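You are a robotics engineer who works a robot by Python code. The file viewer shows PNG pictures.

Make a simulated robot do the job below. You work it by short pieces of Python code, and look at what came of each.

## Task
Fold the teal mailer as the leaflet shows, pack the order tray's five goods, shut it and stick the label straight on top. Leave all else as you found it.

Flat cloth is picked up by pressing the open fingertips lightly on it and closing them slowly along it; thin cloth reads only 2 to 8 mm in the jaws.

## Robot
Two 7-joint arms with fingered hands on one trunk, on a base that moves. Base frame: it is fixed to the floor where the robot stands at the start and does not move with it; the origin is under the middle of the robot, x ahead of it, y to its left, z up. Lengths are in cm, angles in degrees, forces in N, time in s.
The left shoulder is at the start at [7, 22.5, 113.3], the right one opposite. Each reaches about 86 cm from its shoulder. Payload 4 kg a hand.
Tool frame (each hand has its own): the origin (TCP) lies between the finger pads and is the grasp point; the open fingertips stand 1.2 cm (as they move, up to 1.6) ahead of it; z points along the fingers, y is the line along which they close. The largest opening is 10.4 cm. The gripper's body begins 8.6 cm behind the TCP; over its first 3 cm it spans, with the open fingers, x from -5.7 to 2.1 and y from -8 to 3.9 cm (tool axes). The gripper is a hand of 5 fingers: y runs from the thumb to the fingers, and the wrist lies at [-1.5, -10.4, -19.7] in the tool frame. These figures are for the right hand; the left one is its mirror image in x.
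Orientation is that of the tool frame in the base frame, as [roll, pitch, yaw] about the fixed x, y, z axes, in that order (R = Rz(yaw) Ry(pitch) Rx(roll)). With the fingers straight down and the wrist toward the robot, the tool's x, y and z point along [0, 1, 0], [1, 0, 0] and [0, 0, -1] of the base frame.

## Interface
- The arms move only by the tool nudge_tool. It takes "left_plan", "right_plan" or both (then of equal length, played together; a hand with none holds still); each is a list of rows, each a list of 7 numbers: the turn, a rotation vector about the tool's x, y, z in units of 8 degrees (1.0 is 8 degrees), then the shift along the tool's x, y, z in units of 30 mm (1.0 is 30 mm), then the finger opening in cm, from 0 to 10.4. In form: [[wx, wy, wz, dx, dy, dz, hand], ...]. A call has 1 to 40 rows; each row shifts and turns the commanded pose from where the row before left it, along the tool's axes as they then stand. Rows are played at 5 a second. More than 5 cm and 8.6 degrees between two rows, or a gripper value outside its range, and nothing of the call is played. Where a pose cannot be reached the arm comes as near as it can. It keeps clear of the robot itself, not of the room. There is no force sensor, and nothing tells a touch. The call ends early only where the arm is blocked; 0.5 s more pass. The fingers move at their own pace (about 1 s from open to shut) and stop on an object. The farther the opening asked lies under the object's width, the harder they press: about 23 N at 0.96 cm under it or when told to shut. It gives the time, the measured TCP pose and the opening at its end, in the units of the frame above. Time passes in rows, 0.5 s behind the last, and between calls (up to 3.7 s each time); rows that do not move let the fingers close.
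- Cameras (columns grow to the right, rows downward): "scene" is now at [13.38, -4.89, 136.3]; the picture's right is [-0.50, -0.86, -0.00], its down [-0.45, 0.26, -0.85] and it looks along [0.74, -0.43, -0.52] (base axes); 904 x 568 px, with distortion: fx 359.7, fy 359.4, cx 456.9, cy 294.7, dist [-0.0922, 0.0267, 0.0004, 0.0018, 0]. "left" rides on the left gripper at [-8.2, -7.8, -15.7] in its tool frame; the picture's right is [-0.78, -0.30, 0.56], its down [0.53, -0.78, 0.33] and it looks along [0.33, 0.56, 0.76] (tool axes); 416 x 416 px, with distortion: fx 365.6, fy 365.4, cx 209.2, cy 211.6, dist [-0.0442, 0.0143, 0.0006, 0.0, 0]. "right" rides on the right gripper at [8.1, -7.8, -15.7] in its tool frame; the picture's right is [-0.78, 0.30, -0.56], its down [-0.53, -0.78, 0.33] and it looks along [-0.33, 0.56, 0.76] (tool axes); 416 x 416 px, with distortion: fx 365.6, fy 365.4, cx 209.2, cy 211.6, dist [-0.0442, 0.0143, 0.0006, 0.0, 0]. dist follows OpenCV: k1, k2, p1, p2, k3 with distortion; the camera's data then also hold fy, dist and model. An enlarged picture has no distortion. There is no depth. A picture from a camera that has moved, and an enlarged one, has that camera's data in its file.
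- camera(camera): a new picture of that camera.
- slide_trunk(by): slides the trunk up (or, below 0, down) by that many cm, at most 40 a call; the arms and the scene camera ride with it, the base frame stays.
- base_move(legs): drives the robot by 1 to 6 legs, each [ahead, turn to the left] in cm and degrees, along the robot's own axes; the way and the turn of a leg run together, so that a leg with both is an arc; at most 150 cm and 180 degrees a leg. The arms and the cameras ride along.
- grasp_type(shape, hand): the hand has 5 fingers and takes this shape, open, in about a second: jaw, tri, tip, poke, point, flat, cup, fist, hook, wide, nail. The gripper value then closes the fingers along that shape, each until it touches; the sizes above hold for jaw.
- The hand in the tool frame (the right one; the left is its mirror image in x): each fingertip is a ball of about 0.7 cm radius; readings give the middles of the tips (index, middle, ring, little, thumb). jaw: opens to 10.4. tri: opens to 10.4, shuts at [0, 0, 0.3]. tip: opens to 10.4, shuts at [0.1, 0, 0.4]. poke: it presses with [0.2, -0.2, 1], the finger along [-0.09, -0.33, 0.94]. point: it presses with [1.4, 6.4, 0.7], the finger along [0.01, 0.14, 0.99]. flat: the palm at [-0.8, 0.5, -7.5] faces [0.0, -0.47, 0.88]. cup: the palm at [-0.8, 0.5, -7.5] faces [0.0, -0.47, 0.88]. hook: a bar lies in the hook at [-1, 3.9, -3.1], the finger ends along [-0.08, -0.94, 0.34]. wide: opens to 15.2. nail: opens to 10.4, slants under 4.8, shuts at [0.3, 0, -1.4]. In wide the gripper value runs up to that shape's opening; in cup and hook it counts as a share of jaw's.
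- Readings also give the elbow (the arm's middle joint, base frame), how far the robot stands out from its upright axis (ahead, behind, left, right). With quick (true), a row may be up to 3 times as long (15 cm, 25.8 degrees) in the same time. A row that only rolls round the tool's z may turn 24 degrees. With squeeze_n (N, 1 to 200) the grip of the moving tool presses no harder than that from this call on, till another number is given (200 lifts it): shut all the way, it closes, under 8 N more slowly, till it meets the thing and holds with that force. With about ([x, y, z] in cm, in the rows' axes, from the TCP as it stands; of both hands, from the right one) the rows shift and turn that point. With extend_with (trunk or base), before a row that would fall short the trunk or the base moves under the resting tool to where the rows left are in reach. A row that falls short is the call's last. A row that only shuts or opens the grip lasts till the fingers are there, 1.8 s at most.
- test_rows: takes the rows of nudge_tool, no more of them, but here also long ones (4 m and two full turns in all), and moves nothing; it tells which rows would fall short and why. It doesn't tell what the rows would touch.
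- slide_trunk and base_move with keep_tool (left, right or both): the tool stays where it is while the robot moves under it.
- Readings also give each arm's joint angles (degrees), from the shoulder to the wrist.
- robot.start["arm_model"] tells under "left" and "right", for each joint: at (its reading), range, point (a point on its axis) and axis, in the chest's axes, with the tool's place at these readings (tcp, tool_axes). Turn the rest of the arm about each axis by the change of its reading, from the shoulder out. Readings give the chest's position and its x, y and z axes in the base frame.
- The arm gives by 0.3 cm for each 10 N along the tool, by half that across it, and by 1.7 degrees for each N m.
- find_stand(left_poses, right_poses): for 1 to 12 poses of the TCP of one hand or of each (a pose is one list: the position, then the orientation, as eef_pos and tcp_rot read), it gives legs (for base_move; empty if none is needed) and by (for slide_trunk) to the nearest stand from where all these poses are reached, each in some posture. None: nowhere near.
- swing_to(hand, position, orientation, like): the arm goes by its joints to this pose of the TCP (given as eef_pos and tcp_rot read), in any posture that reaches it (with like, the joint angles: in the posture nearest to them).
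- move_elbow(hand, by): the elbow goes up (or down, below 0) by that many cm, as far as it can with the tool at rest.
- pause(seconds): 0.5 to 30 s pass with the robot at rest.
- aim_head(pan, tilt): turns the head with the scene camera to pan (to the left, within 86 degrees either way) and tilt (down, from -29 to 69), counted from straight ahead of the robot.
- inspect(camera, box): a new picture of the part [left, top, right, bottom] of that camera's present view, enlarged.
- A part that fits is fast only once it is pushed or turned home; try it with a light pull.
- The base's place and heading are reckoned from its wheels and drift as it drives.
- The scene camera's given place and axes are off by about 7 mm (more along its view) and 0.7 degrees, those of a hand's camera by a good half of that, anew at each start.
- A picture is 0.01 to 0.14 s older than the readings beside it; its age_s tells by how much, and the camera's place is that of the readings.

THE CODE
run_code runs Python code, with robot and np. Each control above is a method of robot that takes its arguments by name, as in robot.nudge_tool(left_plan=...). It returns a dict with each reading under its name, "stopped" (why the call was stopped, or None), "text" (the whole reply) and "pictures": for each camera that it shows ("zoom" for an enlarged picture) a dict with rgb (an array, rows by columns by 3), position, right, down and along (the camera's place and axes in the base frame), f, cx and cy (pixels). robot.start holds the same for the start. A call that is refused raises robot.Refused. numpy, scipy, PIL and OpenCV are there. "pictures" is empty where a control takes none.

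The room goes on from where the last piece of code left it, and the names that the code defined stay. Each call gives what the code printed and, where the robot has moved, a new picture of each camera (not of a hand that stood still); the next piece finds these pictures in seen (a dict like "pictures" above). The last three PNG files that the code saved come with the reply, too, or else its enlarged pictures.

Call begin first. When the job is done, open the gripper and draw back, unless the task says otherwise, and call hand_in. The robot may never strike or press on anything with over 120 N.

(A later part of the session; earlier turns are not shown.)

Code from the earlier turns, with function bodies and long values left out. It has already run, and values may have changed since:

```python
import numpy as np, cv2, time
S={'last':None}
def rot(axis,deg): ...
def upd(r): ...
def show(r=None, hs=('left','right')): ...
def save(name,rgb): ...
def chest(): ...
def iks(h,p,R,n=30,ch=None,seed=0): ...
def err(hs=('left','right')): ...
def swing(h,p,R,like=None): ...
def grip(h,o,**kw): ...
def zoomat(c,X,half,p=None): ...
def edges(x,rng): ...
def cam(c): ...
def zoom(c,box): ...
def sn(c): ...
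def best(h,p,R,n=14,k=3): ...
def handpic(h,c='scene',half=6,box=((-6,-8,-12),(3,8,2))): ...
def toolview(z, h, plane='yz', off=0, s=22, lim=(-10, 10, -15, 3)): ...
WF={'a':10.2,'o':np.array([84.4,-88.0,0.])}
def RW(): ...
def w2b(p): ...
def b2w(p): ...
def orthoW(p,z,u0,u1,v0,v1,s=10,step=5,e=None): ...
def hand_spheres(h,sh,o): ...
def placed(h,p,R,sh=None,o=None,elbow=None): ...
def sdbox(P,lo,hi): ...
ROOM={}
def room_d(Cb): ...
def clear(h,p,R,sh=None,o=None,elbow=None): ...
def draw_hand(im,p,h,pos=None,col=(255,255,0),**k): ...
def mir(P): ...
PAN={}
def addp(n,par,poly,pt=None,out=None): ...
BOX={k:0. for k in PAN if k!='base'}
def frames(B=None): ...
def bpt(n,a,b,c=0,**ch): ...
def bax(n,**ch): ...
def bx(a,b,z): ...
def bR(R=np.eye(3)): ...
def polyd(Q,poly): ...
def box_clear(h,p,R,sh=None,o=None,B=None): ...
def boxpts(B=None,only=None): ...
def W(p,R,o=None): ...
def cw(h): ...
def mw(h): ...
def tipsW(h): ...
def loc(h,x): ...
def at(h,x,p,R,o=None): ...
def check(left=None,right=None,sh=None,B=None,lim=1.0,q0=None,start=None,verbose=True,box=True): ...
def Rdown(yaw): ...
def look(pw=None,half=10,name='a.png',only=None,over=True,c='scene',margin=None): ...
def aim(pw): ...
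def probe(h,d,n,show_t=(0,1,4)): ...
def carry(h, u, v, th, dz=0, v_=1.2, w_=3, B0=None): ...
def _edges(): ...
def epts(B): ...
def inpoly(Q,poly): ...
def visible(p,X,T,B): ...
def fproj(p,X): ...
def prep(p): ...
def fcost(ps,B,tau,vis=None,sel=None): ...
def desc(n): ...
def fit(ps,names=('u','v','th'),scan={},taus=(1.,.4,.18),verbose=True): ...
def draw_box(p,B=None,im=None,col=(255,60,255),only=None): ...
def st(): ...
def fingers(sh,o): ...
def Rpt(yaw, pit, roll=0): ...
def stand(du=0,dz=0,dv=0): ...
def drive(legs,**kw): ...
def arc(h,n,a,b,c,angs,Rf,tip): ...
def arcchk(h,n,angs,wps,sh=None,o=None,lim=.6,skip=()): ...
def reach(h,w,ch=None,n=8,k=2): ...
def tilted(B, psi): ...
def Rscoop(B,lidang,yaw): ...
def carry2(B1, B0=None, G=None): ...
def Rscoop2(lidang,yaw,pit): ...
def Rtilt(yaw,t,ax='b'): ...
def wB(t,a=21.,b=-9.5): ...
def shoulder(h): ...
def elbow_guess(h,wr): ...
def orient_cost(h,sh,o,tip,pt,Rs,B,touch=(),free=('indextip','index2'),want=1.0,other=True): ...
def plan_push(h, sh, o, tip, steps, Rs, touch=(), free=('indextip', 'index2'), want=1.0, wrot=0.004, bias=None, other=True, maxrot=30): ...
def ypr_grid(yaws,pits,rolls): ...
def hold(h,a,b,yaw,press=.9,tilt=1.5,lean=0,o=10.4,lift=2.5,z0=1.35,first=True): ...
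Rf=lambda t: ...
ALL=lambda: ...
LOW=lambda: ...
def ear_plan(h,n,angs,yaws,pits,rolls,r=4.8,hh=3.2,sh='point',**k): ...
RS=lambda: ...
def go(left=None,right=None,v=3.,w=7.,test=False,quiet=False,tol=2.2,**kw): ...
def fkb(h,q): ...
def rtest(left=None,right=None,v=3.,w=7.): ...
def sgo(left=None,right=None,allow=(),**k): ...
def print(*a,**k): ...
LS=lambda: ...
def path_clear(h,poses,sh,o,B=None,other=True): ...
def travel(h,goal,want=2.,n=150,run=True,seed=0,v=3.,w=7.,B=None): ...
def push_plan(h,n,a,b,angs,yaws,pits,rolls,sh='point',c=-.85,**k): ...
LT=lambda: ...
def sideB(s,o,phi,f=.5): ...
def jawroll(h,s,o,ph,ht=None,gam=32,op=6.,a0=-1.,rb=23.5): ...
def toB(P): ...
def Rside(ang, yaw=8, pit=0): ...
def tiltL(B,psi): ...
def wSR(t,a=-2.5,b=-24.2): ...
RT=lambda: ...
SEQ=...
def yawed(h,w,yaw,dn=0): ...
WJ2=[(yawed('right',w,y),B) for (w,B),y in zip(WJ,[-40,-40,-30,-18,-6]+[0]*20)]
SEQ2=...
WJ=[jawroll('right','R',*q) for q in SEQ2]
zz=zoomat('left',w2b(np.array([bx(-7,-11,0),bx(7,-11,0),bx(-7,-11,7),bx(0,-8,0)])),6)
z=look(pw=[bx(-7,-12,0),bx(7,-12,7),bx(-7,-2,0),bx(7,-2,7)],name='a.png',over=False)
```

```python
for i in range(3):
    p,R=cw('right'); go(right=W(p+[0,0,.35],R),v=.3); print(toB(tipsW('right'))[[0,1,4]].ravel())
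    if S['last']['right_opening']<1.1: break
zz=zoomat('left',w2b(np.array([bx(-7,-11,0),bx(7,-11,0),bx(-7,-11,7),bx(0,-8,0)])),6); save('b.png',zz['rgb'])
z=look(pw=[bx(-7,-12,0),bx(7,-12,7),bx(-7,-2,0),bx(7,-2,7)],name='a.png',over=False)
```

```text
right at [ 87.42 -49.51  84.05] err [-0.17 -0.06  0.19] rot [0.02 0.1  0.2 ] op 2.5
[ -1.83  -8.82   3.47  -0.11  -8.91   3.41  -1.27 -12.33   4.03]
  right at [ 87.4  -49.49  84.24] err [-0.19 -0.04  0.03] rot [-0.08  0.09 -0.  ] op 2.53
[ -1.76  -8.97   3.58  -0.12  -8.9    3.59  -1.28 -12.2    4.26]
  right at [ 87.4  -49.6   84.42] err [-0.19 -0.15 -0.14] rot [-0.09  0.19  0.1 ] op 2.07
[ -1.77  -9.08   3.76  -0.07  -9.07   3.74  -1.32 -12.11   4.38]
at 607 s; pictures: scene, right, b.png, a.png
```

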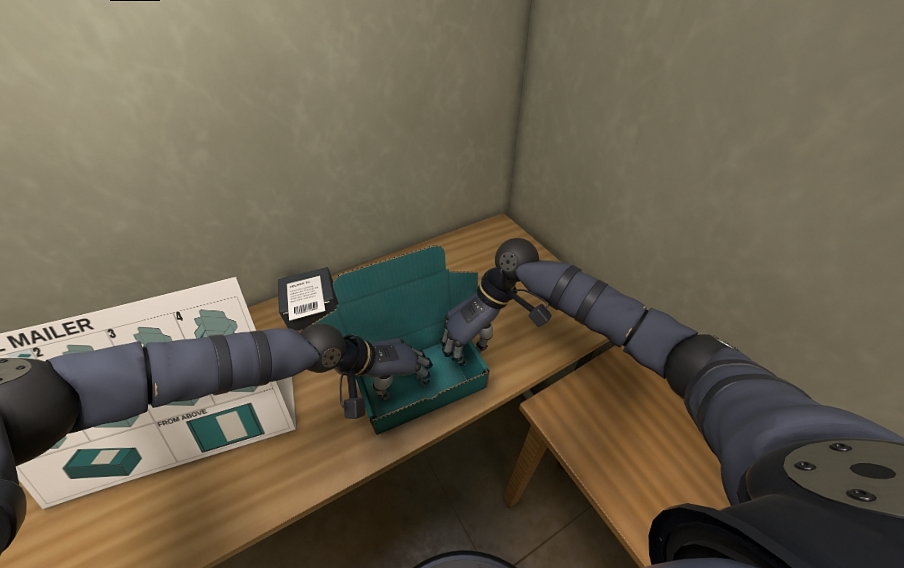

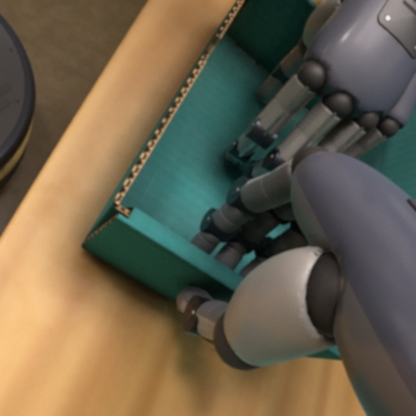

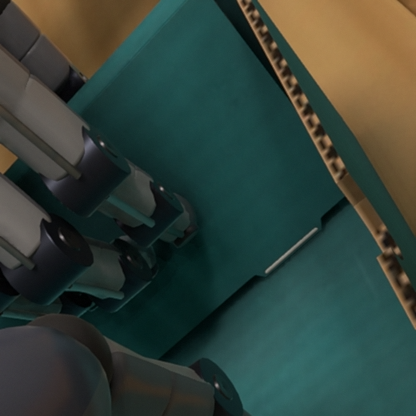

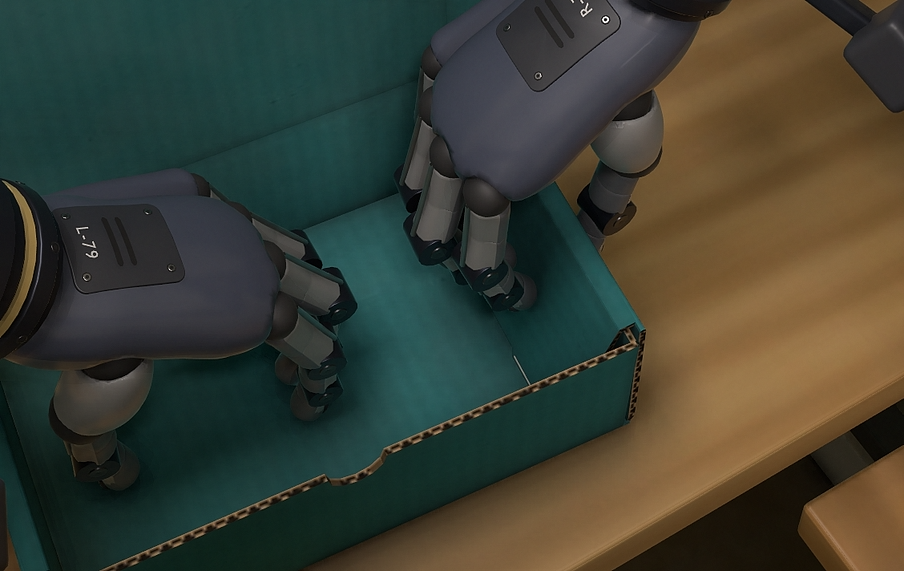

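```python
z=S['z']; fit([z,zz,cam('right')],('u','v','th','oR','sR','iR','z','rx'),scan={'iR':(40,100,2)},taus=(.5,.2)); BOX.update(z=0,rx=0)
grip('right',3.2,squeeze_n=200); print(toB(tipsW('right'))[[0,1,4]].ravel())
Rg=bR(Rdown(90))
go(right=at('right',(0,0,0),bx(-1,-10.0,3.2),Rg,3.2),v=.4,w=2)
go(right=at('right',(0,0,0),bx(-1,-10.0,1.95),Rg,3.0),v=.4); print(toB(tipsW('right'))[[0,1,4]].ravel())
go(right=at('right',(0,0,0),bx(-1,-10.6,2.3),Rg,1.4),v=.2); print(toB(tipsW('right'))[[0,1,4]].ravel())
go(right=at('right',(0,0,0),bx(-1,-11.0,2.6),Rg,0),v=.15,squeeze_n=45); upd(robot.pause(seconds=1)); print(S['last']['right_opening'],toB(tipsW('right'))[[0,1,4]].ravel())
zz=zoomat('left',w2b(np.array([bx(-7,-11,0),bx(7,-11,0),bx(-7,-11,7),bx(0,-8,0)])),6); save('b.png',zz['rgb'])
```

```text
fit {'u': 12.21, 'v': 48.3, 'th': -5.06, 'oR': 89.67, 'sR': 56.71, 'iR': 98.28, 'z': -0.15, 'rx': 0.34} score 100
right open 3.4 tips [[0.48, 2.66, 0.37], [-1.17, 2.82, 0.37], [-2.84, 2.42, -0.06], [-4.15, 2.2, -1.23], [-0.03, -1.64, 0.21]]
[ -1.6   -8.54   3.99   0.05  -8.38   3.97  -1.08 -12.8    4.56]
  right at [ 87.33 -48.83  83.33] err [-0.16 -0.33  0.13] rot [-0.38 -0.23 -0.04] op 3.15
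  right at [ 87.3  -48.67  82.21] err [-0.19 -0.17  0.26] rot [-0.26 -0.43  0.06] op 2.88
[ -1.77  -7.83   1.8   -0.18  -8.04   1.65  -1.15 -12.5    1.96]
  right at [ 87.41 -49.7   82.28] err [-0.13 -0.6  -0.02] rot [-0.39 -0.14  0.06] op 1.79
[ -1.73  -9.78   1.94  -0.09  -9.79   2.02  -1.21 -12.05   2.38]
  right at [ 87.46 -49.74  82.54] err [-0.12 -0.24 -0.06] rot [-0.39 -0.14  0.16] op 0.94
0.91 [ -1.65 -10.14   2.11  -0.16  -9.98   2.15  -1.17 -11.95   2.47]
at 615 s; pictures: scene, right, b.png
```

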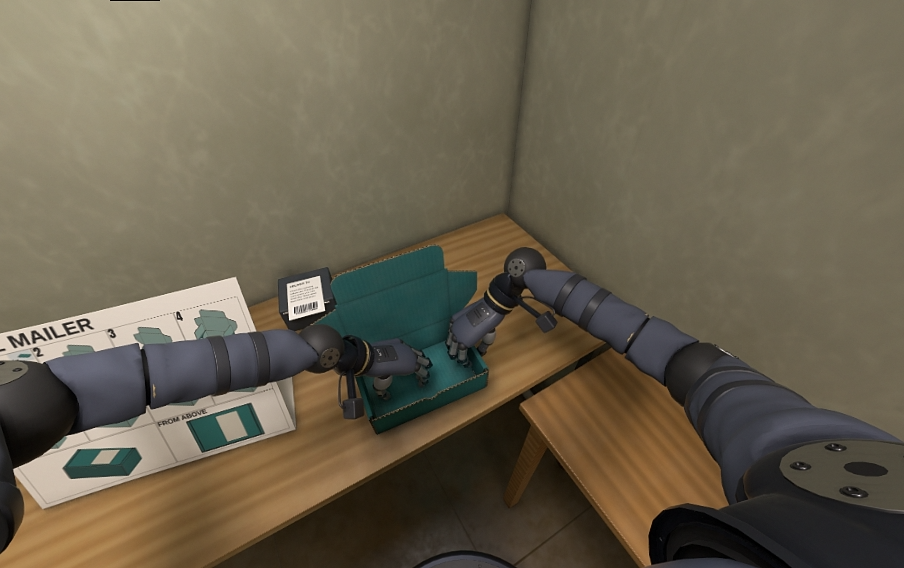

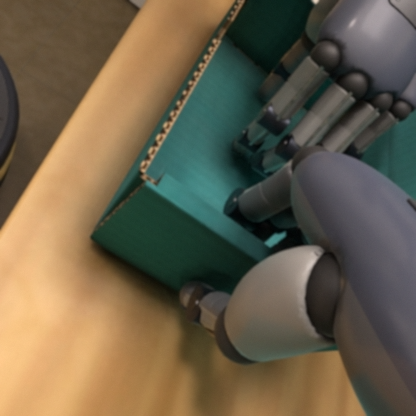

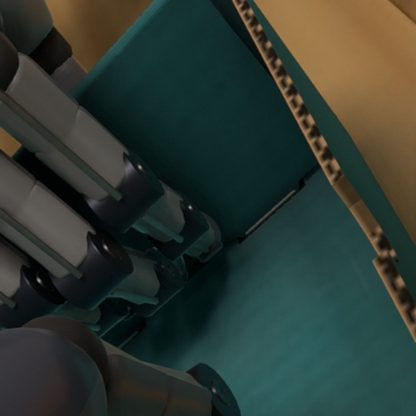

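```python
p,R=cw('right'); go(right=W(p+[0,0,-.35],R),v=.2)
grip('right',1.5,squeeze_n=200); grip('right',4)
p,R=cw('right'); go(right=[W(p+[0,0,8],R),W(p+bR()@np.array([-2,-8,12]),R)],v=1.5)
BOX.update(oR=90,sR=90,iR=90)
zz=zoomat('left',w2b(np.array([bx(-7,-11,0),bx(7,-11,0),bx(-7,-11,7),bx(0,-8,0)])),6); save('b.png',zz['rgb'])
z=look(pw=[bx(-7,-12,0),bx(7,-12,7),bx(-7,2,0),bx(7,2,7)],name='a.png',over=False); fit([z,zz,cam('right')],('u','v','th','oR','F','B','lid'),taus=(.5,.2))
```

```text
right at [ 87.48 -49.72  82.37] err [-0.1  -0.22  0.12] rot [-0.38 -0.24  0.16] op 0.9
right open 1.49 tips [[0.54, 1.49, 0.31], [-1.12, 1.49, 0.46], [-2.65, 1.51, 0.04], [-4.21, 1.47, -1.21], [0.12, -0.97, 0.23]]
right open 4.04 tips [[0.59, 2.7, 0.37], [-1.08, 2.74, 0.36], [-2.67, 2.74, 0.0], [-4.22, 3.0, -1.16], [0.02, -2.81, 0.31]]
  right at [ 86.13 -58.01  94.47] err [-0.17 -0.36  0.22] rot [-0.37 -0.33  0.06] op 4.04
fit {'u': 12.18, 'v': 48.21, 'th': -5.69, 'oR': 90.85, 'F': 87.09, 'B': 85.77, 'lid': 0.73} score 175
at 621 s; pictures: scene, right, left, b.png, a.png
```

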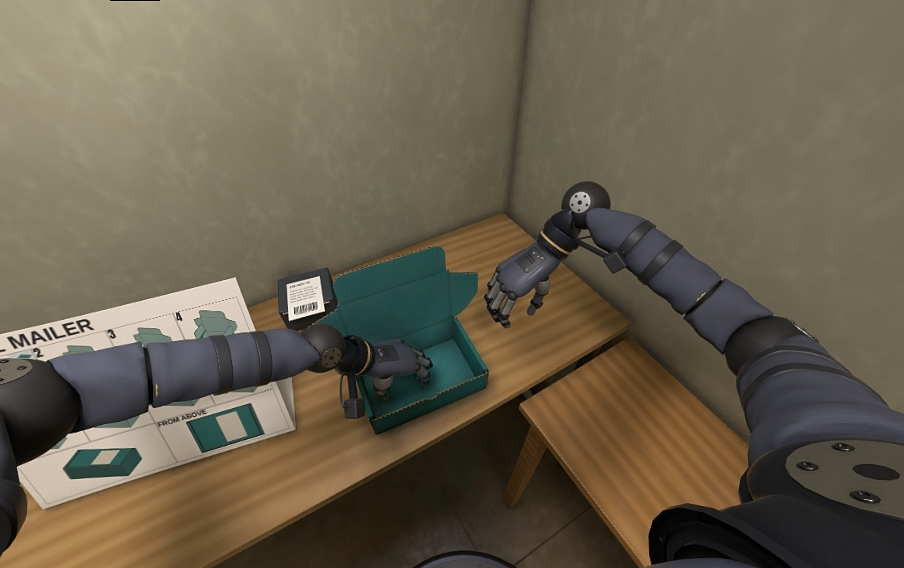

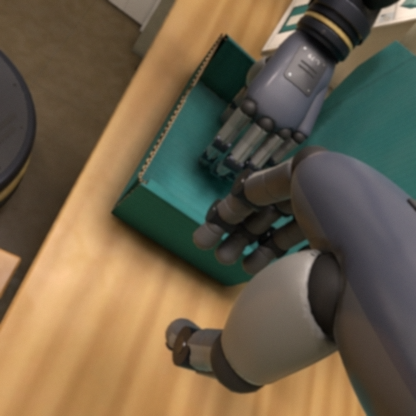

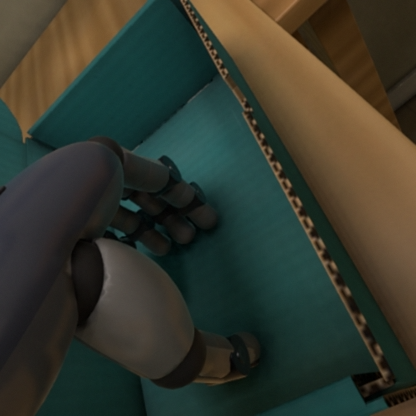

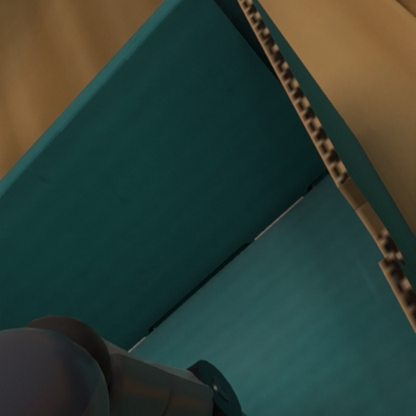

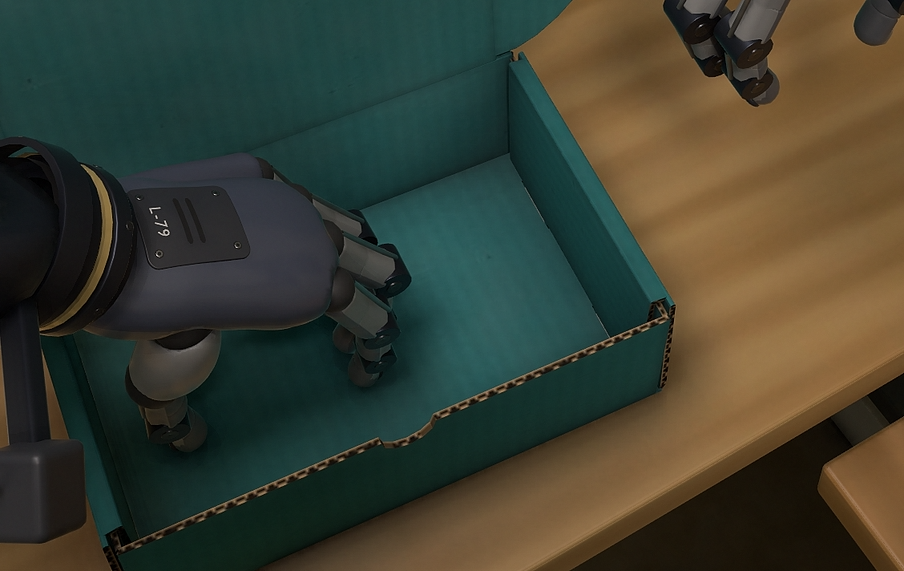

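```python
p,R=cw('left'); go(left=[W(p+[0,0,2],R),W(p+[-1,0,11],R)],v=1.5)
z=look(pw=[bx(-8,14,0),bx(-8,-14,0),bx(7,17,27),bx(7,-17,27)],name='a.png',over=False); fit([z],('u','v','th','F','B','lid','wL','wR','tuck'),taus=(.5,.2))
PARKL=W([14,78,122],Rpt(-25,70)); PARKR=W([12,27,120],Rpt(10,65))
travel('left',PARKL); travel('right',PARKR); show()
print(S['last']['stands out'])
```

```text
left at [ 85.51 -35.05  91.67] err [0.34 0.02 0.17] rot [ 0.01 -0.1   0.4 ] op 6.18
fit {'u': 12.15, 'v': 48.32, 'th': -5.46, 'F': 86.49, 'B': 85.73, 'lid': 1.17, 'wL': 1.8, 'wR': 3.98, 'tuck': 3.53} score 164
 travel left cost 0.8 lack -1.7 goal clr [9. 9. 9. 9. 9.]
  left at [ 84.02  -8.82 122.32] err [-0.07  0.09  0.32] rot [-0.17  0.15  0.4 ] op 6.18
 travel right cost 0.5 lack -2.3 goal clr [9.  9.  5.7 9.  9. ]
  right at [ 91.1  -59.49 120.18] err [-0.05 -0.04  0.18] rot [-0.09 -0.03 -0.2 ] op 4.04
t 631.1 stopped: None base [37.49, -29.62, -0.2] chest [37.67, -29.78, 124.44]
  left [84.0, -8.87, 122.34] [160.1, 0.2, 75.6] open 6.18 jaw q [128.0, 73.3, -100.3, 137.0, 70.7, -64.6, 57.9] elb [53.78, 23.48, 131.2]
  right [91.1, -59.49, 120.18] [155.0, 0.1, 110.0] open 4.04 jaw q [44.0, 19.8, 17.0, 121.4, -136.6, 108.8, 172.6] elb [67.55, -64.19, 103.46]
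[58.5, 27.0, 60.2, 41.8]
at 631 s; pictures: scene, right, left, a.png
```

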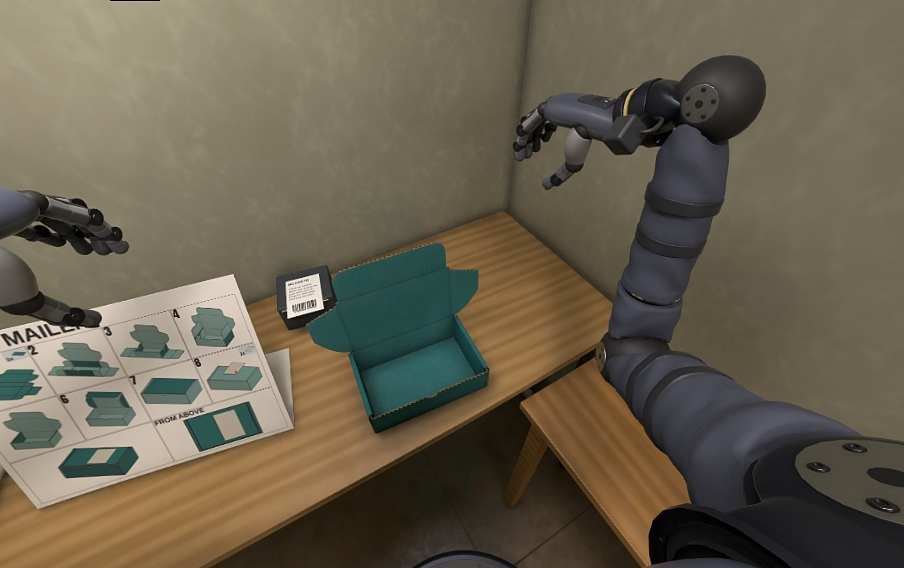

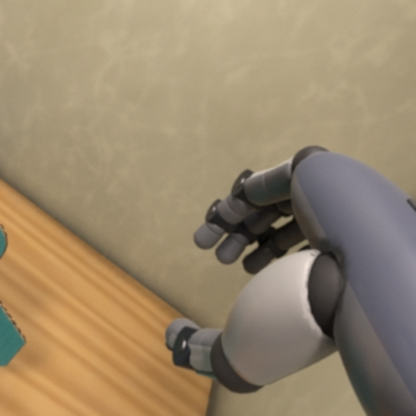

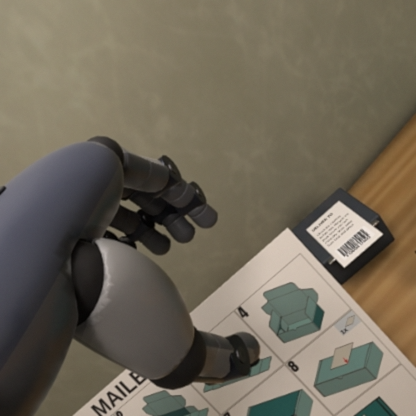

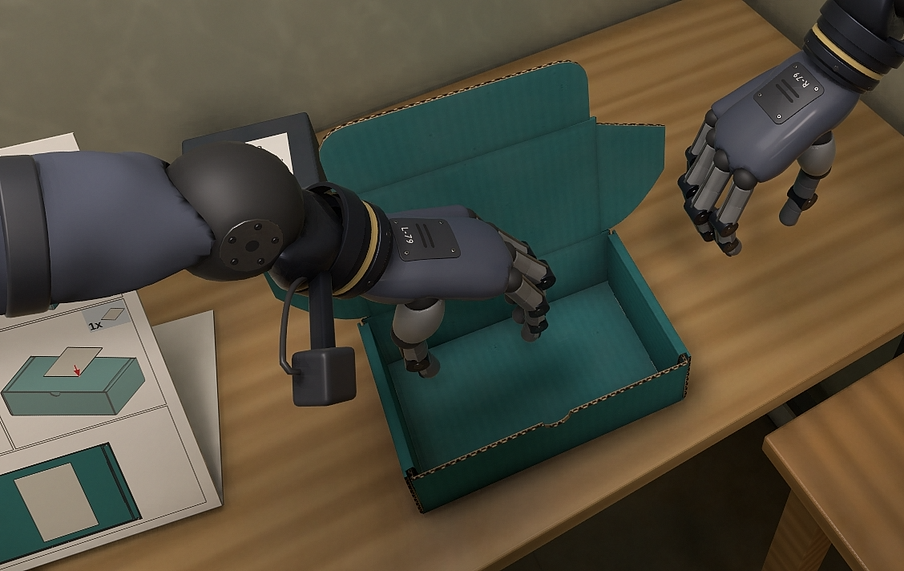

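```python
import inspect as _i
names=['cam','zoom','zoomat','sn','onz','proj','tri','orthoW','save','head','aim','look','fit','draw_box','st','bpt','bx','bR','toB','box_clear','clear','path_clear','W','at','cw','mw','tipsW','Rdown','Rpt','Rzy','rot','go','sgo','check','rtest','travel','reach','swing','fkb','hold','probe','grip','shape','trunk','drive','carry2','plan_push','push_plan','ear_plan','ypr_grid','arcchk','Rscoop2','show','err','sync','w2b','b2w','RW']
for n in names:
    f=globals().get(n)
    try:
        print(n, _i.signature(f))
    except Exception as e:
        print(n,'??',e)
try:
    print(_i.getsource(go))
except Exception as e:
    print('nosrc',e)
print(BOX); print(ROOM); print(WF)
show()
```

```text
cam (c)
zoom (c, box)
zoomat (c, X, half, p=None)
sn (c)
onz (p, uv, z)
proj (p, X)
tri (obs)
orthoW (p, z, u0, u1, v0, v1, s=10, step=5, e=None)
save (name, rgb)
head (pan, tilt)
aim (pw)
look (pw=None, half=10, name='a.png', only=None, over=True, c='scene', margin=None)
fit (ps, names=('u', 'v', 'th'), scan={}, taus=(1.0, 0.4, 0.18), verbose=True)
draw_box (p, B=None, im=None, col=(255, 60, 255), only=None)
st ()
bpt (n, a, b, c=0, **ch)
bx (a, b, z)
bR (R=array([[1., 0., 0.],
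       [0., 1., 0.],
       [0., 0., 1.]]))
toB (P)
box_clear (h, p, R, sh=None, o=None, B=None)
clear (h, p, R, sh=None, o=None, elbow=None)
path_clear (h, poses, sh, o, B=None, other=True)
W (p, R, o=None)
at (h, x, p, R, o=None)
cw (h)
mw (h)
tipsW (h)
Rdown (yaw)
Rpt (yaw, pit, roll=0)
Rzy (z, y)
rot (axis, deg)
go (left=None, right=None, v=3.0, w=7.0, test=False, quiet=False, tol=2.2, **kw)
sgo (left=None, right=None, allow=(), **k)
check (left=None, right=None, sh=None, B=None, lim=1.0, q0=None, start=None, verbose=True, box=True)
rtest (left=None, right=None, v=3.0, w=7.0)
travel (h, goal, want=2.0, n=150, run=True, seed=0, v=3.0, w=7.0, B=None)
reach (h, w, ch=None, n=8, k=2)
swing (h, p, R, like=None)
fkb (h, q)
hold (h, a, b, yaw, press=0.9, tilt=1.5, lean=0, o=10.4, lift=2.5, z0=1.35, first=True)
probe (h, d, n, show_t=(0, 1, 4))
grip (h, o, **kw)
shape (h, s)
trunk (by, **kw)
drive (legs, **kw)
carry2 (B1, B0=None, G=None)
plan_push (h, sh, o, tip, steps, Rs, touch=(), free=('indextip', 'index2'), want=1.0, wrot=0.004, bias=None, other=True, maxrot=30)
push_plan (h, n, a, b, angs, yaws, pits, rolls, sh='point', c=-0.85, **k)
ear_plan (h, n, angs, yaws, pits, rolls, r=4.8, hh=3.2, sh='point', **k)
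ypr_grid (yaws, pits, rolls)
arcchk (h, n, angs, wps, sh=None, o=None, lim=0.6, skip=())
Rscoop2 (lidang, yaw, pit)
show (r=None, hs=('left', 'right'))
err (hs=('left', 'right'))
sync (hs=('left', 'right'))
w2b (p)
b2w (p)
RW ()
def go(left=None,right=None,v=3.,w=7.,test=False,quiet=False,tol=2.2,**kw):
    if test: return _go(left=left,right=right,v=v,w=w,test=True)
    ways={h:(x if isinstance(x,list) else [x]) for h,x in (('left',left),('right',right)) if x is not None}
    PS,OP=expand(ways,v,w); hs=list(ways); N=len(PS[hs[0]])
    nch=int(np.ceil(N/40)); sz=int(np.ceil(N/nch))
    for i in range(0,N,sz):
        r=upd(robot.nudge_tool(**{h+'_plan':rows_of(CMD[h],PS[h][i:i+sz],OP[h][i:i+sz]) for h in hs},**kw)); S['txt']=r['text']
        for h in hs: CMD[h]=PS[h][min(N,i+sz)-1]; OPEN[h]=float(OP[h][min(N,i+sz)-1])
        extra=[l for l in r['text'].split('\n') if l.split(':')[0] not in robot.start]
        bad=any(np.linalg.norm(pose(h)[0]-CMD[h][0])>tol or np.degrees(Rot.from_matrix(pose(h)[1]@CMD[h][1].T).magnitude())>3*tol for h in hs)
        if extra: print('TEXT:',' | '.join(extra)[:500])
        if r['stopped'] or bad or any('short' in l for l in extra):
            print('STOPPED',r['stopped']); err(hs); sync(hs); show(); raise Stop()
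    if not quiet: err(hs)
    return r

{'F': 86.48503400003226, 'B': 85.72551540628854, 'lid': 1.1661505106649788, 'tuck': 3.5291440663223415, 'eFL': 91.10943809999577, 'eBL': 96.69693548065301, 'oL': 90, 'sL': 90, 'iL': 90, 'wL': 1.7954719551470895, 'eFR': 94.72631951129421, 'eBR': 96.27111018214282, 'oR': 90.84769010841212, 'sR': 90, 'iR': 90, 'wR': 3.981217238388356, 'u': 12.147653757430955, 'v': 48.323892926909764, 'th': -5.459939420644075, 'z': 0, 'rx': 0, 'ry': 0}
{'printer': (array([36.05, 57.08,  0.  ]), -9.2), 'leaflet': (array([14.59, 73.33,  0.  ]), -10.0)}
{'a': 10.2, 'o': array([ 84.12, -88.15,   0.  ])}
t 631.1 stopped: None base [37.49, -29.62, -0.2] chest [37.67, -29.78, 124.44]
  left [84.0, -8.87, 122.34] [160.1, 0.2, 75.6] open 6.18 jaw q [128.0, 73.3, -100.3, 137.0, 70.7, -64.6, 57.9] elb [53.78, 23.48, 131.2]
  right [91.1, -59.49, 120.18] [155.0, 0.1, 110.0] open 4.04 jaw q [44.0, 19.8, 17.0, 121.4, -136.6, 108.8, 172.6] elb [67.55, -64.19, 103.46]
at 631 s; pictures: none, as the robot has not moved
```

```python
aim(np.array([20,95,82.]))
p=cam('scene'); save('a.png',p['rgb'])
z=zoomat('scene',w2b(np.array([[3,112,80],[45,112,80],[3,145,80],[45,145,85.]])),8,p); save('b.png',z['rgb'])
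print(z['rgb'].shape)
show()
```

```text
(571, 904, 3)
t 632.8 stopped: None base [37.49, -29.62, -0.2] chest [37.67, -29.75, 124.44]
  left [84.01, -8.85, 122.32] [160.1, 0.2, 75.6] open 6.18 jaw q [128.0, 73.3, -100.3, 137.0, 70.7, -64.6, 57.9] elb [53.78, 23.48, 131.2]
  right [91.11, -59.46, 120.18] [155.0, 0.1, 110.0] open 4.04 jaw q [44.0, 19.8, 17.0, 121.4, -136.6, 108.8, 172.6] elb [67.55, -64.19, 103.46]
at 633 s; pictures: scene, a.png, b.png
```

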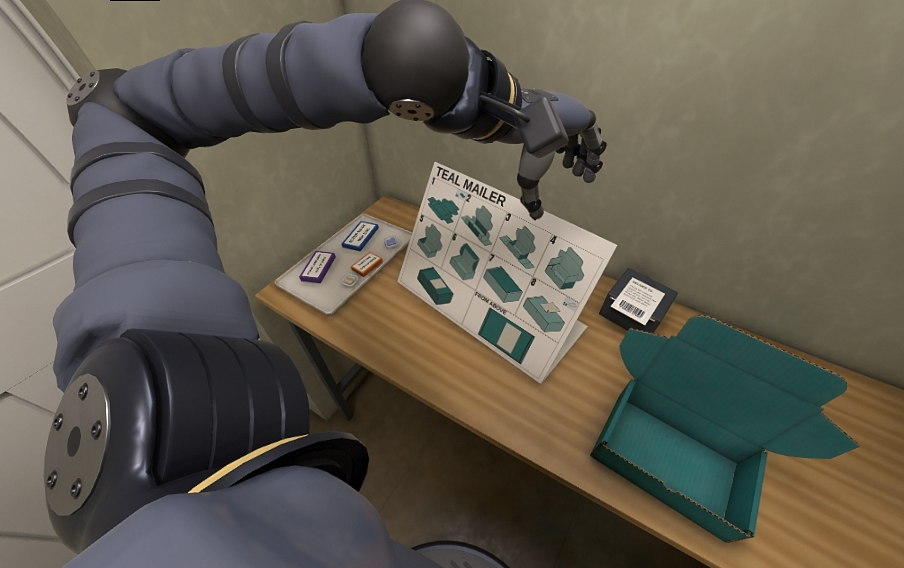

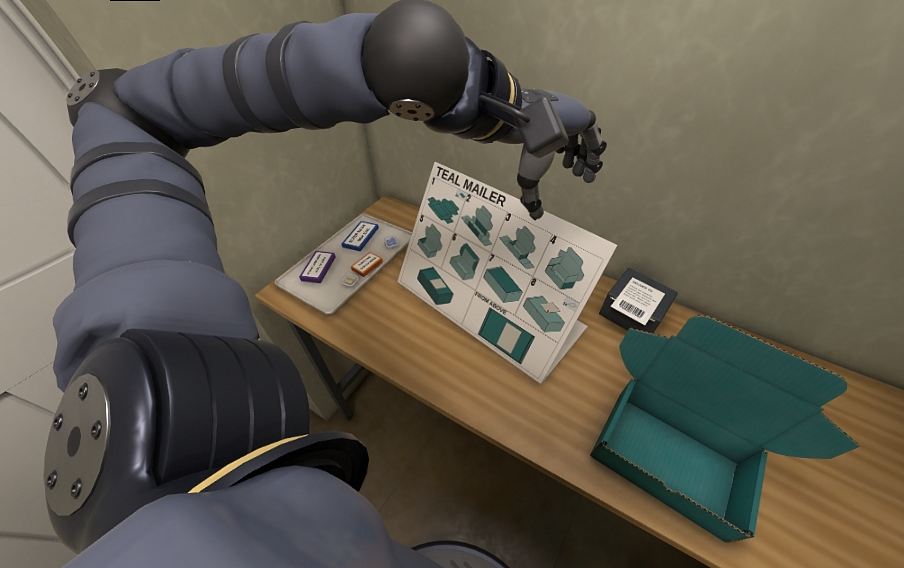

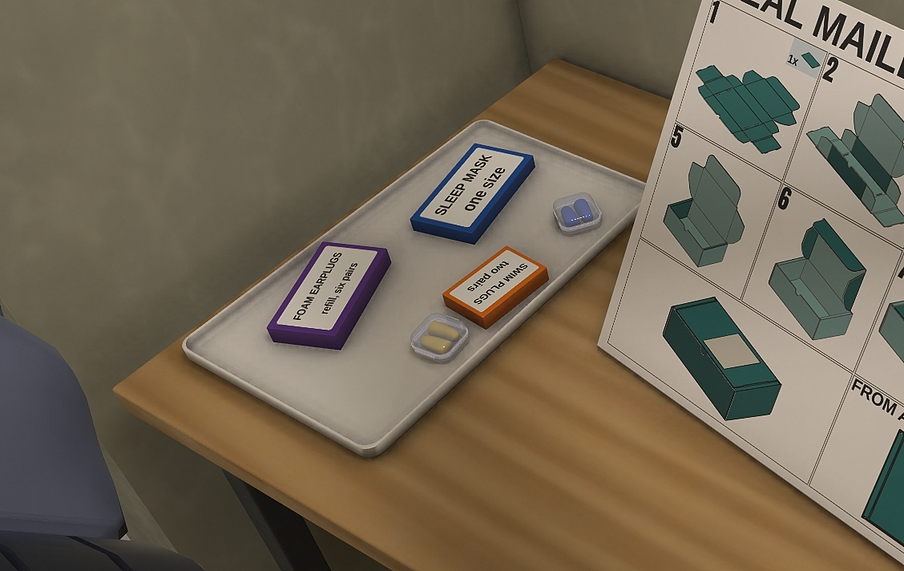

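```python
p=cam('scene')
z1=zoom('scene',[395,155,620,385]); save('a.png',z1['rgb'])
z=zoomat('scene',w2b(np.array([[3,112,80],[45,112,80],[3,145,80],[45,145,85.]])),8,p)
ZT0=z
save('b.png',orthoW(z,82,0,50,108,148,s=18,step=5))
```

```text
at 633 s; pictures: a.png, b.png
```

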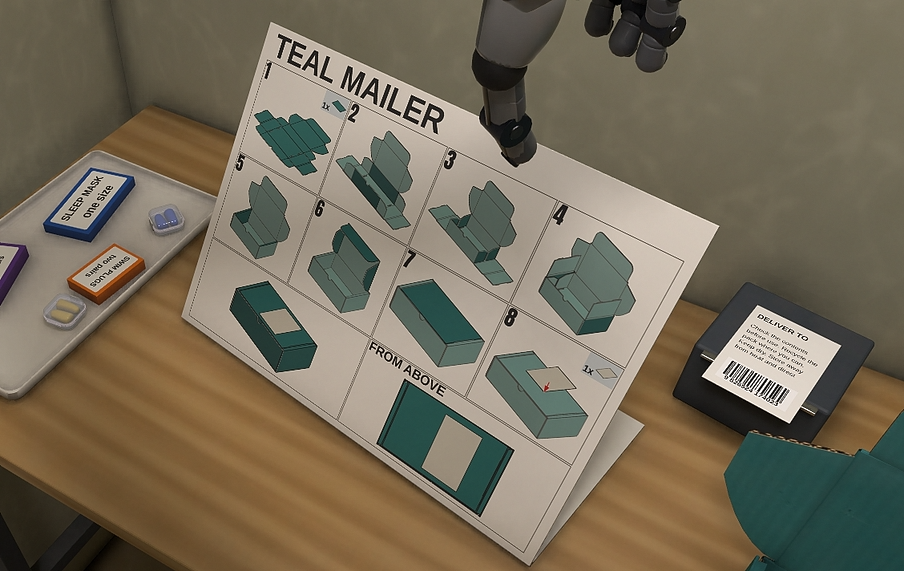

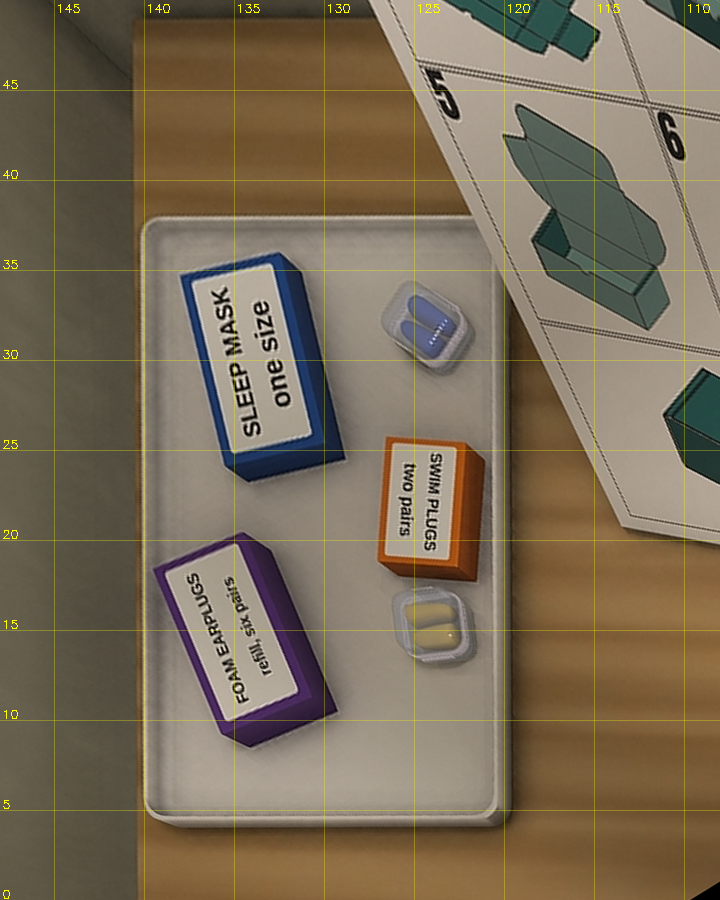

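```python
print({k:v for k,v in S['last'].items() if k not in ('pictures','text') })
print(chest())
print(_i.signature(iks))
def chW(u,v,hd,z): 
    Rb=RW()@rot([0,0,1],hd)
    return (w2b(np.array([u,v,z])), Rb)
print(chW(-35.4,65.6,-10.3,124.4))
```

```text
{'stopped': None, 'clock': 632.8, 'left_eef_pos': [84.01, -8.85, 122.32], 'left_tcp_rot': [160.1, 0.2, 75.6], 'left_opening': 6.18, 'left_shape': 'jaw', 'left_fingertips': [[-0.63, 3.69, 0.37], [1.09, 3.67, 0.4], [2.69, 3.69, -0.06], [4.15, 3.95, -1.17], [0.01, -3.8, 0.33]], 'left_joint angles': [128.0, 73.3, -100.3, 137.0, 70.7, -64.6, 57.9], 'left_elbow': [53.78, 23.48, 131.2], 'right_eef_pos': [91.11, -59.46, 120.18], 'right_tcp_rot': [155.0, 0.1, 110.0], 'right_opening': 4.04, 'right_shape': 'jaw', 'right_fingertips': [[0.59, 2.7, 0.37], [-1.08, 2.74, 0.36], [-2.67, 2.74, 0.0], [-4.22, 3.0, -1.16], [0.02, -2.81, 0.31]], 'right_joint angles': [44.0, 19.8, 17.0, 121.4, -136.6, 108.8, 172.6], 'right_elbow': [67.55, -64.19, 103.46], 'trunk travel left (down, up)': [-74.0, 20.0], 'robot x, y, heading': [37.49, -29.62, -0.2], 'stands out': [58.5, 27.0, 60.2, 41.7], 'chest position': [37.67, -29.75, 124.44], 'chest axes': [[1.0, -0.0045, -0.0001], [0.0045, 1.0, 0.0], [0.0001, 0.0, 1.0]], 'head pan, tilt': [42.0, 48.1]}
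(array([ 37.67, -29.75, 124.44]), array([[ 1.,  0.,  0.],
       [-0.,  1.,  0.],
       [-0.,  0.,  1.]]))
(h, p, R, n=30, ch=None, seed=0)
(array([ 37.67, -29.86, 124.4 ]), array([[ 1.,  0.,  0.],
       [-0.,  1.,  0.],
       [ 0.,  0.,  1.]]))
at 633 s; pictures: none, as the robot has not moved
```

```python
poses={'mask':W([31,135.5,81.6],Rdown(104)),'foam':W([15.5,136,81.6],Rdown(110)),'swim':W([22.5,125.8,81.6],Rdown(0)),'yel':W([16,125,81.6],Rdown(95)),'yel0':W([16,125,81.6],Rdown(5)),'blue':W([32.5,125.5,81.6],Rdown(-55)),'blue2':W([32.5,125.5,81.6],Rdown(35)),
 'bR':W(bx(0,-6,1.6),Rdown(-95)),'bR0':W(bx(0,-6,1.6),Rdown(-5)),'bL':W(bx(0,6,1.6),Rdown(-95)),'bL0':W(bx(0,6,1.6),Rdown(-5))}
for st_ in [(-26,81,0,118),(-26,86,0,118),(-26,81,-10,118),(-26,86,-15,118),(-22,82,0,118),(-26,81,0,110)]:
    ch=chW(*st_); print(st_)
    for k,w in poses.items():
        r=reach('left',w,ch=ch,n=6,k=1)
        print('   ',k,r)
```

```text
(-26, 81, 0, 118)
    mask [(26, [46, 8, 32, 58, -53, -89, 68], [6, 109, 97])]
    foam [(26, [85, 74, -114, 96, -121, 89, -40], [-8, 135, 116])]
    swim [(32, [50, 84, -77, 104, -126, 33, -140], [-15, 136, 115])]
    yel [(24, [91, 66, -123, 111, -123, 91, -32], [-4, 133, 117])]
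    yel0 [(20, [9, 1, 45, 117, 18, -95, -35], [-12, 106, 86])]
    blue [(26, [39, 36, 1, 55, -117, 89, 106], [-1, 123, 98])]
    blue2 [(47, [39, 58, -47, 89, 32, -68, 65], [-6, 131, 104])]
    bR []
    bR0 []
    bL [(8, [62, -11, -87, 71, -109, 53, 164], [9, 95, 103])]
    bL0 []
(-26, 86, 0, 118)
    mask [(21, [43, 4, 27, 65, -52, -94, 71], [5, 112, 95])]
    foam [(24, [92, 69, -123, 101, -117, 90, -31], [-6, 139, 117])]
    swim [(28, [53, 81, -80, 110, -136, 39, -128], [-13, 141, 114])]
    yel [(14, [98, 56, -133, 113, -117, 89, -21], [1, 135, 119])]
    yel0 [(20, [5, -3, 38, 123, 15, -93, -29], [-15, 108, 85])]
    blue [(27, [34, 33, 0, 65, -118, 88, 114], [-2, 127, 96])]
    blue2 [(26, [25, 3, 18, 93, -14, -81, 13], [-4, 111, 89])]
    bR []
    bR0 []
    bL []
    bL0 []
(-26, 81, -10, 118)
    mask [(33, [82, 66, -111, 68, -116, 82, -54], [4, 128, 115])]
    foam [(28, [65, 90, -95, 101, -123, 87, -40], [-8, 134, 117])]
    swim [(30, [45, 99, -83, 108, -134, 22, -127], [-11, 135, 120])]
    yel [(22, [77, 84, -109, 117, -129, 93, -33], [-4, 133, 116])]
    yel0 [(17, [7, 2, 62, 120, 21, -98, -40], [-10, 104, 85])]
    blue [(21, [24, 41, 22, 63, -119, 94, 106], [0, 122, 96])]
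    blue2 [(25, [69, 79, -95, 96, -139, 54, -94], [-2, 132, 115])]
    bR []
    bR0 []
    bL [(8, [102, -15, -137, 82, -45, 7, 158], [14, 87, 123])]
    bL0 []
(-26, 86, -15, 118)
    mask [(29, [81, 73, -109, 79, -117, 86, -47], [6, 133, 116])]
    foam [(26, [62, 94, -95, 109, -121, 89, -31], [-5, 138, 118])]
    swim [(19, [10, 3, 59, 116, 18, -96, -39], [-6, 107, 86])]
    yel [(19, [79, 85, -113, 122, -127, 96, -24], [-1, 136, 116])]
    yel0 [(17, [2, -3, 63, 127, 22, -97, -36], [-12, 105, 85])]
    blue [(18, [16, 36, 33, 76, -123, 97, 112], [0, 123, 93])]
    blue2 [(33, [-2, 44, 11, 104, 17, -82, 49], [-6, 128, 94])]
    bR []
    bR0 []
    bL [(7, [48, -5, -65, 76, -130, 65, 165], [9, 95, 97])]
    bL0 []
(-22, 82, 0, 118)
    mask [(22, [91, 54, -125, 73, -110, 80, -49], [6, 130, 117])]
    foam [(24, [81, 80, -111, 105, -124, 91, -36], [-7, 137, 116])]
    swim [(29, [46, 89, -77, 112, -135, 31, -131], [-13, 137, 117])]
    yel [(21, [88, 70, -121, 119, -127, 94, -28], [-2, 135, 116])]
    yel0 [(18, [4, -1, 48, 124, 21, -97, -36], [-11, 105, 85])]
    blue [(23, [28, 36, 8, 69, -117, 92, 111], [-1, 124, 96])]
    blue2 [(24, [22, 1, 28, 99, -12, -82, 3], [-1, 106, 88])]
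    bR []
    bR0 []
    bL [(7, [49, -14, -77, 77, -125, 63, 165], [9, 95, 98])]
    bL0 []
(-26, 81, 0, 110)
    mask [(20, [62, -3, 56, 65, -80, -81, 54], [11, 103, 95])]
    foam [(16, [97, 78, -114, 101, -118, 99, -45], [-10, 135, 110])]
    swim [(24, [61, 89, -76, 110, -115, 42, -148], [-17, 136, 109])]
    yel [(15, [104, 70, -123, 116, -117, 100, -37], [-6, 134, 112])]
    yel0 [(21, [57, 99, -78, 123, -125, 41, -133], [-22, 136, 112])]
    blue [(25, [44, 46, -12, 62, -104, 90, 117], [-2, 127, 95])]
    blue2 [(35, [88, 67, -102, 95, -129, 63, -103], [-4, 133, 109])]
    bR []
    bR0 []
    bL [(5, [64, -12, -77, 77, -111, 64, 167], [10, 95, 97])]
    bL0 []
at 633 s; pictures: none, as the robot has not moved
```

```python
for k in ('left_eef_pos','left_tcp_rot','left_joint angles','right_eef_pos','right_tcp_rot','right_joint angles','stands out','chest position'): print(k,robot.start[k])
print([ (j['range']) for j in robot.start['arm_model']['right']['joints']] if 'joints' in robot.start['arm_model']['right'] else robot.start['arm_model']['right'])
q=np.array([44,19.8,17,121.4,-136.6,108.8,172.6])
for t in np.linspace(0,1,5):
    qq=q*(1-t)+t*np.array([44,19.8,17,121.4,-136.6,10,150])
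    p,R=fkb('right',qq)[:2]; print(qq.round(),b2w(p).round(1),(RW().T@R)[:,2].round(2))
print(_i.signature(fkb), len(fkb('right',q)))
```

```text
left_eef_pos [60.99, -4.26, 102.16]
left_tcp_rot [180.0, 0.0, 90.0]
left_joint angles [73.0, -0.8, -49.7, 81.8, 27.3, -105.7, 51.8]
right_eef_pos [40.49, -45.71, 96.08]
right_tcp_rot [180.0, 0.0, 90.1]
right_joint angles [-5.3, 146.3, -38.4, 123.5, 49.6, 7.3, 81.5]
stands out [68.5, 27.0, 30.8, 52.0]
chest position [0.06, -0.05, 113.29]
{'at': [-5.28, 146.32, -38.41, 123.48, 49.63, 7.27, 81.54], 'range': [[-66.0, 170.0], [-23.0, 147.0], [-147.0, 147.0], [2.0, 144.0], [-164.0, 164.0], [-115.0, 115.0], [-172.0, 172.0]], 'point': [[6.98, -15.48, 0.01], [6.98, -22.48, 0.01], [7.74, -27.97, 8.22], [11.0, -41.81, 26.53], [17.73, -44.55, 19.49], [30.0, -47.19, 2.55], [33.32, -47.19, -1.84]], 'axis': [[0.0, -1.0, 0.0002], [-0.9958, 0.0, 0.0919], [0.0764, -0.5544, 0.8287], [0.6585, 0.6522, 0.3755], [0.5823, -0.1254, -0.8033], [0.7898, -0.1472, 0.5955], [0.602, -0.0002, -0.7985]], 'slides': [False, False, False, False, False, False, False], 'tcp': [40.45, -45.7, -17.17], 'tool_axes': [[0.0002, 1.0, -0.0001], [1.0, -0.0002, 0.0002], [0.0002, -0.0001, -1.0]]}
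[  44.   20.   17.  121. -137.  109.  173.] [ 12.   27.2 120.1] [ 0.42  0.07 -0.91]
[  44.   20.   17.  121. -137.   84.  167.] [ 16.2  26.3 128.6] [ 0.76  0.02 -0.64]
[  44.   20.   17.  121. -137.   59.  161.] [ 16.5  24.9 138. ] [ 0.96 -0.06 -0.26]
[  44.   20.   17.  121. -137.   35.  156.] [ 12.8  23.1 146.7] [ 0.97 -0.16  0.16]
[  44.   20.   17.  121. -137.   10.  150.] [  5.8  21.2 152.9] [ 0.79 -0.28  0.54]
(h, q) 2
at 633 s; pictures: none, as the robot has not moved
```

```python
def qpath(h,q1,n=8,o=None):
    q0=np.array(S['last'][h+'_joint angles']); return [tuple(fkb(h,q0+(np.array(q1)-q0)*t))+(o,) for t in np.linspace(0,1,n+1)[1:]]
print(W([0,0,100],Rdown(0)).__class__, len(W([0,0,100],Rdown(0))))
q1=[30,22,10,118,-137,10,160]
wp=qpath('right',q1)
print([b2w(w[0]).round().tolist() for w in wp])
sgo(right=wp); show(hs=('right',))
q=np.array(S['last']['right_joint angles']); q2=q.copy(); q2[4]+=180; q2[5]=-25; q2[6]-=180
p,R=fkb('right',q2); print(q2,b2w(p))
```

```text
<class 'tuple'> 3
[[15.0, 27.0, 122.0], [17.0, 27.0, 125.0], [18.0, 27.0, 127.0], [19.0, 26.0, 130.0], [19.0, 26.0, 133.0], [19.0, 25.0, 135.0], [18.0, 25.0, 137.0], [16.0, 24.0, 139.0]]
 chk right n 16 ikerr 0.0 margin 2 {}
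  right at [ 95.26 -61.6  139.44] err [-0.25 -0.02  0.16] rot [-0.23  0.02  0.06] op 4.04
t 636.5 stopped: None base [37.49, -29.62, -0.2] chest [37.63, -29.93, 125.24]
  right [95.26, -61.6, 139.44] [77.0, 5.2, 91.9] open 4.04 jaw q [30.9, 13.7, 15.2, 118.6, -118.0, 17.1, 135.5] elb [62.71, -60.79, 98.73]
[ 30.9  13.7  15.2 118.6  62.  -25.  -44.5] [ 17.07  25.83 137.48]
at 636 s; pictures: scene, right
```

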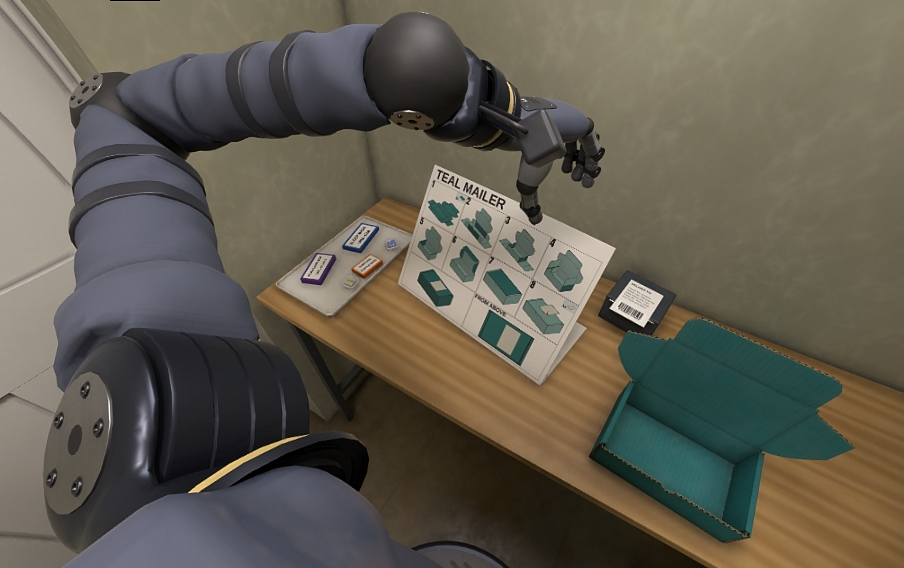

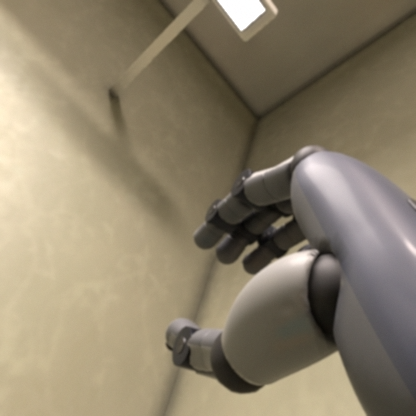

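```python
swing('right',p,R,like=q2.tolist()); show(hs=('right',))
for qq in ([5,15,0,125,20,-70,0],[0,12,0,135,10,-80,0],[-5,10,0,130,0,-60,0]):
    p,R=fkb('right',np.array(qq,float)); print(qq,b2w(p).round(),(p-chest()[0]).round(),(RW().T@R)[:,2].round(2))
```

```text
t 642.1 stopped: None base [37.49, -29.62, -0.2] chest [37.67, -29.87, 125.24]
  right [96.42, -59.87, 137.48] [83.3, 9.0, 95.4] open 4.04 jaw q [36.2, 64.5, -25.0, 118.7, 116.3, 30.2, -64.8] elb [54.54, -82.03, 114.36]
[5, 15, 0, 125, 20, -70, 0] [13. 34. 97.] [ 53. -22. -28.] [ 0.37  0.02 -0.93]
[0, 12, 0, 135, 10, -80, 0] [ 8. 34. 97.] [ 48. -23. -28.] [ 0.29 -0.1  -0.95]
[-5, 10, 0, 130, 0, -60, 0] [10. 31. 96.] [ 51. -26. -29.] [ 0.44 -0.23 -0.87]
at 642 s; pictures: scene, right
```

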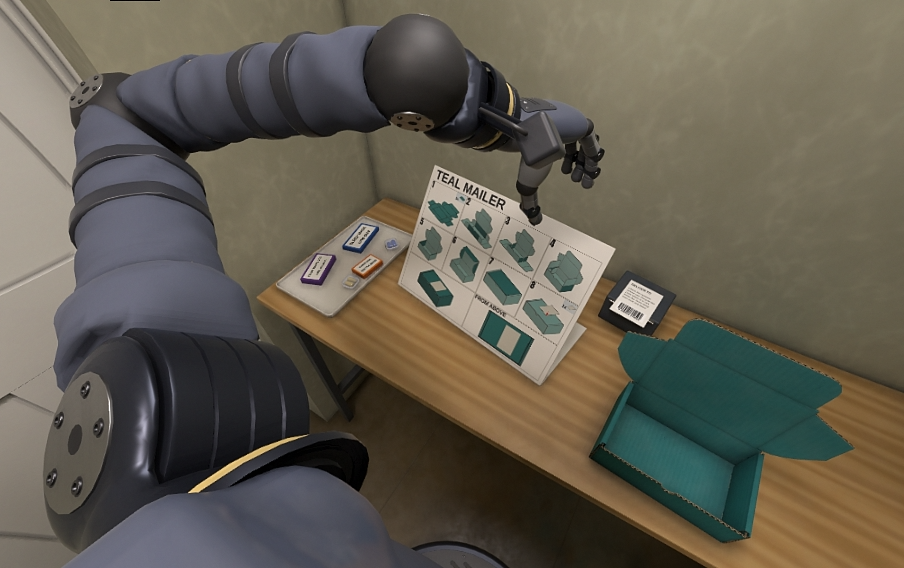

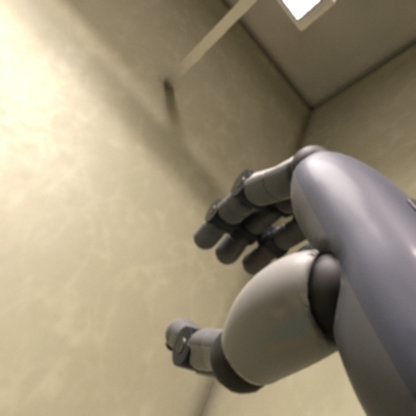

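```python
q=np.array(S['last']['right_joint angles']); q1=q.copy(); q1[5]=-35
wp=qpath('right',q1,n=6); print([b2w(w[0]).round().tolist() for w in wp])
sgo(right=wp); show(hs=('right',))
```

```text
[[18.0, 29.0, 135.0], [18.0, 32.0, 132.0], [18.0, 35.0, 129.0], [16.0, 37.0, 126.0], [15.0, 39.0, 122.0], [13.0, 40.0, 119.0]]
 chk right n 18 ikerr 0.0 margin 25 {}
  right at [ 89.08 -46.47 118.76] err [-0.27  0.09 -0.06] rot [-0.33  0.    0.09] op 4.04
t 645.0 stopped: None base [37.49, -29.62, -0.2] chest [37.67, -29.86, 125.22]
  right [89.08, -46.47, 118.76] [135.1, 29.1, 154.4] open 4.04 jaw q [35.5, 64.1, -23.9, 119.1, 115.3, -35.7, -64.0] elb [54.32, -81.67, 114.07]
at 645 s; pictures: scene, right
```

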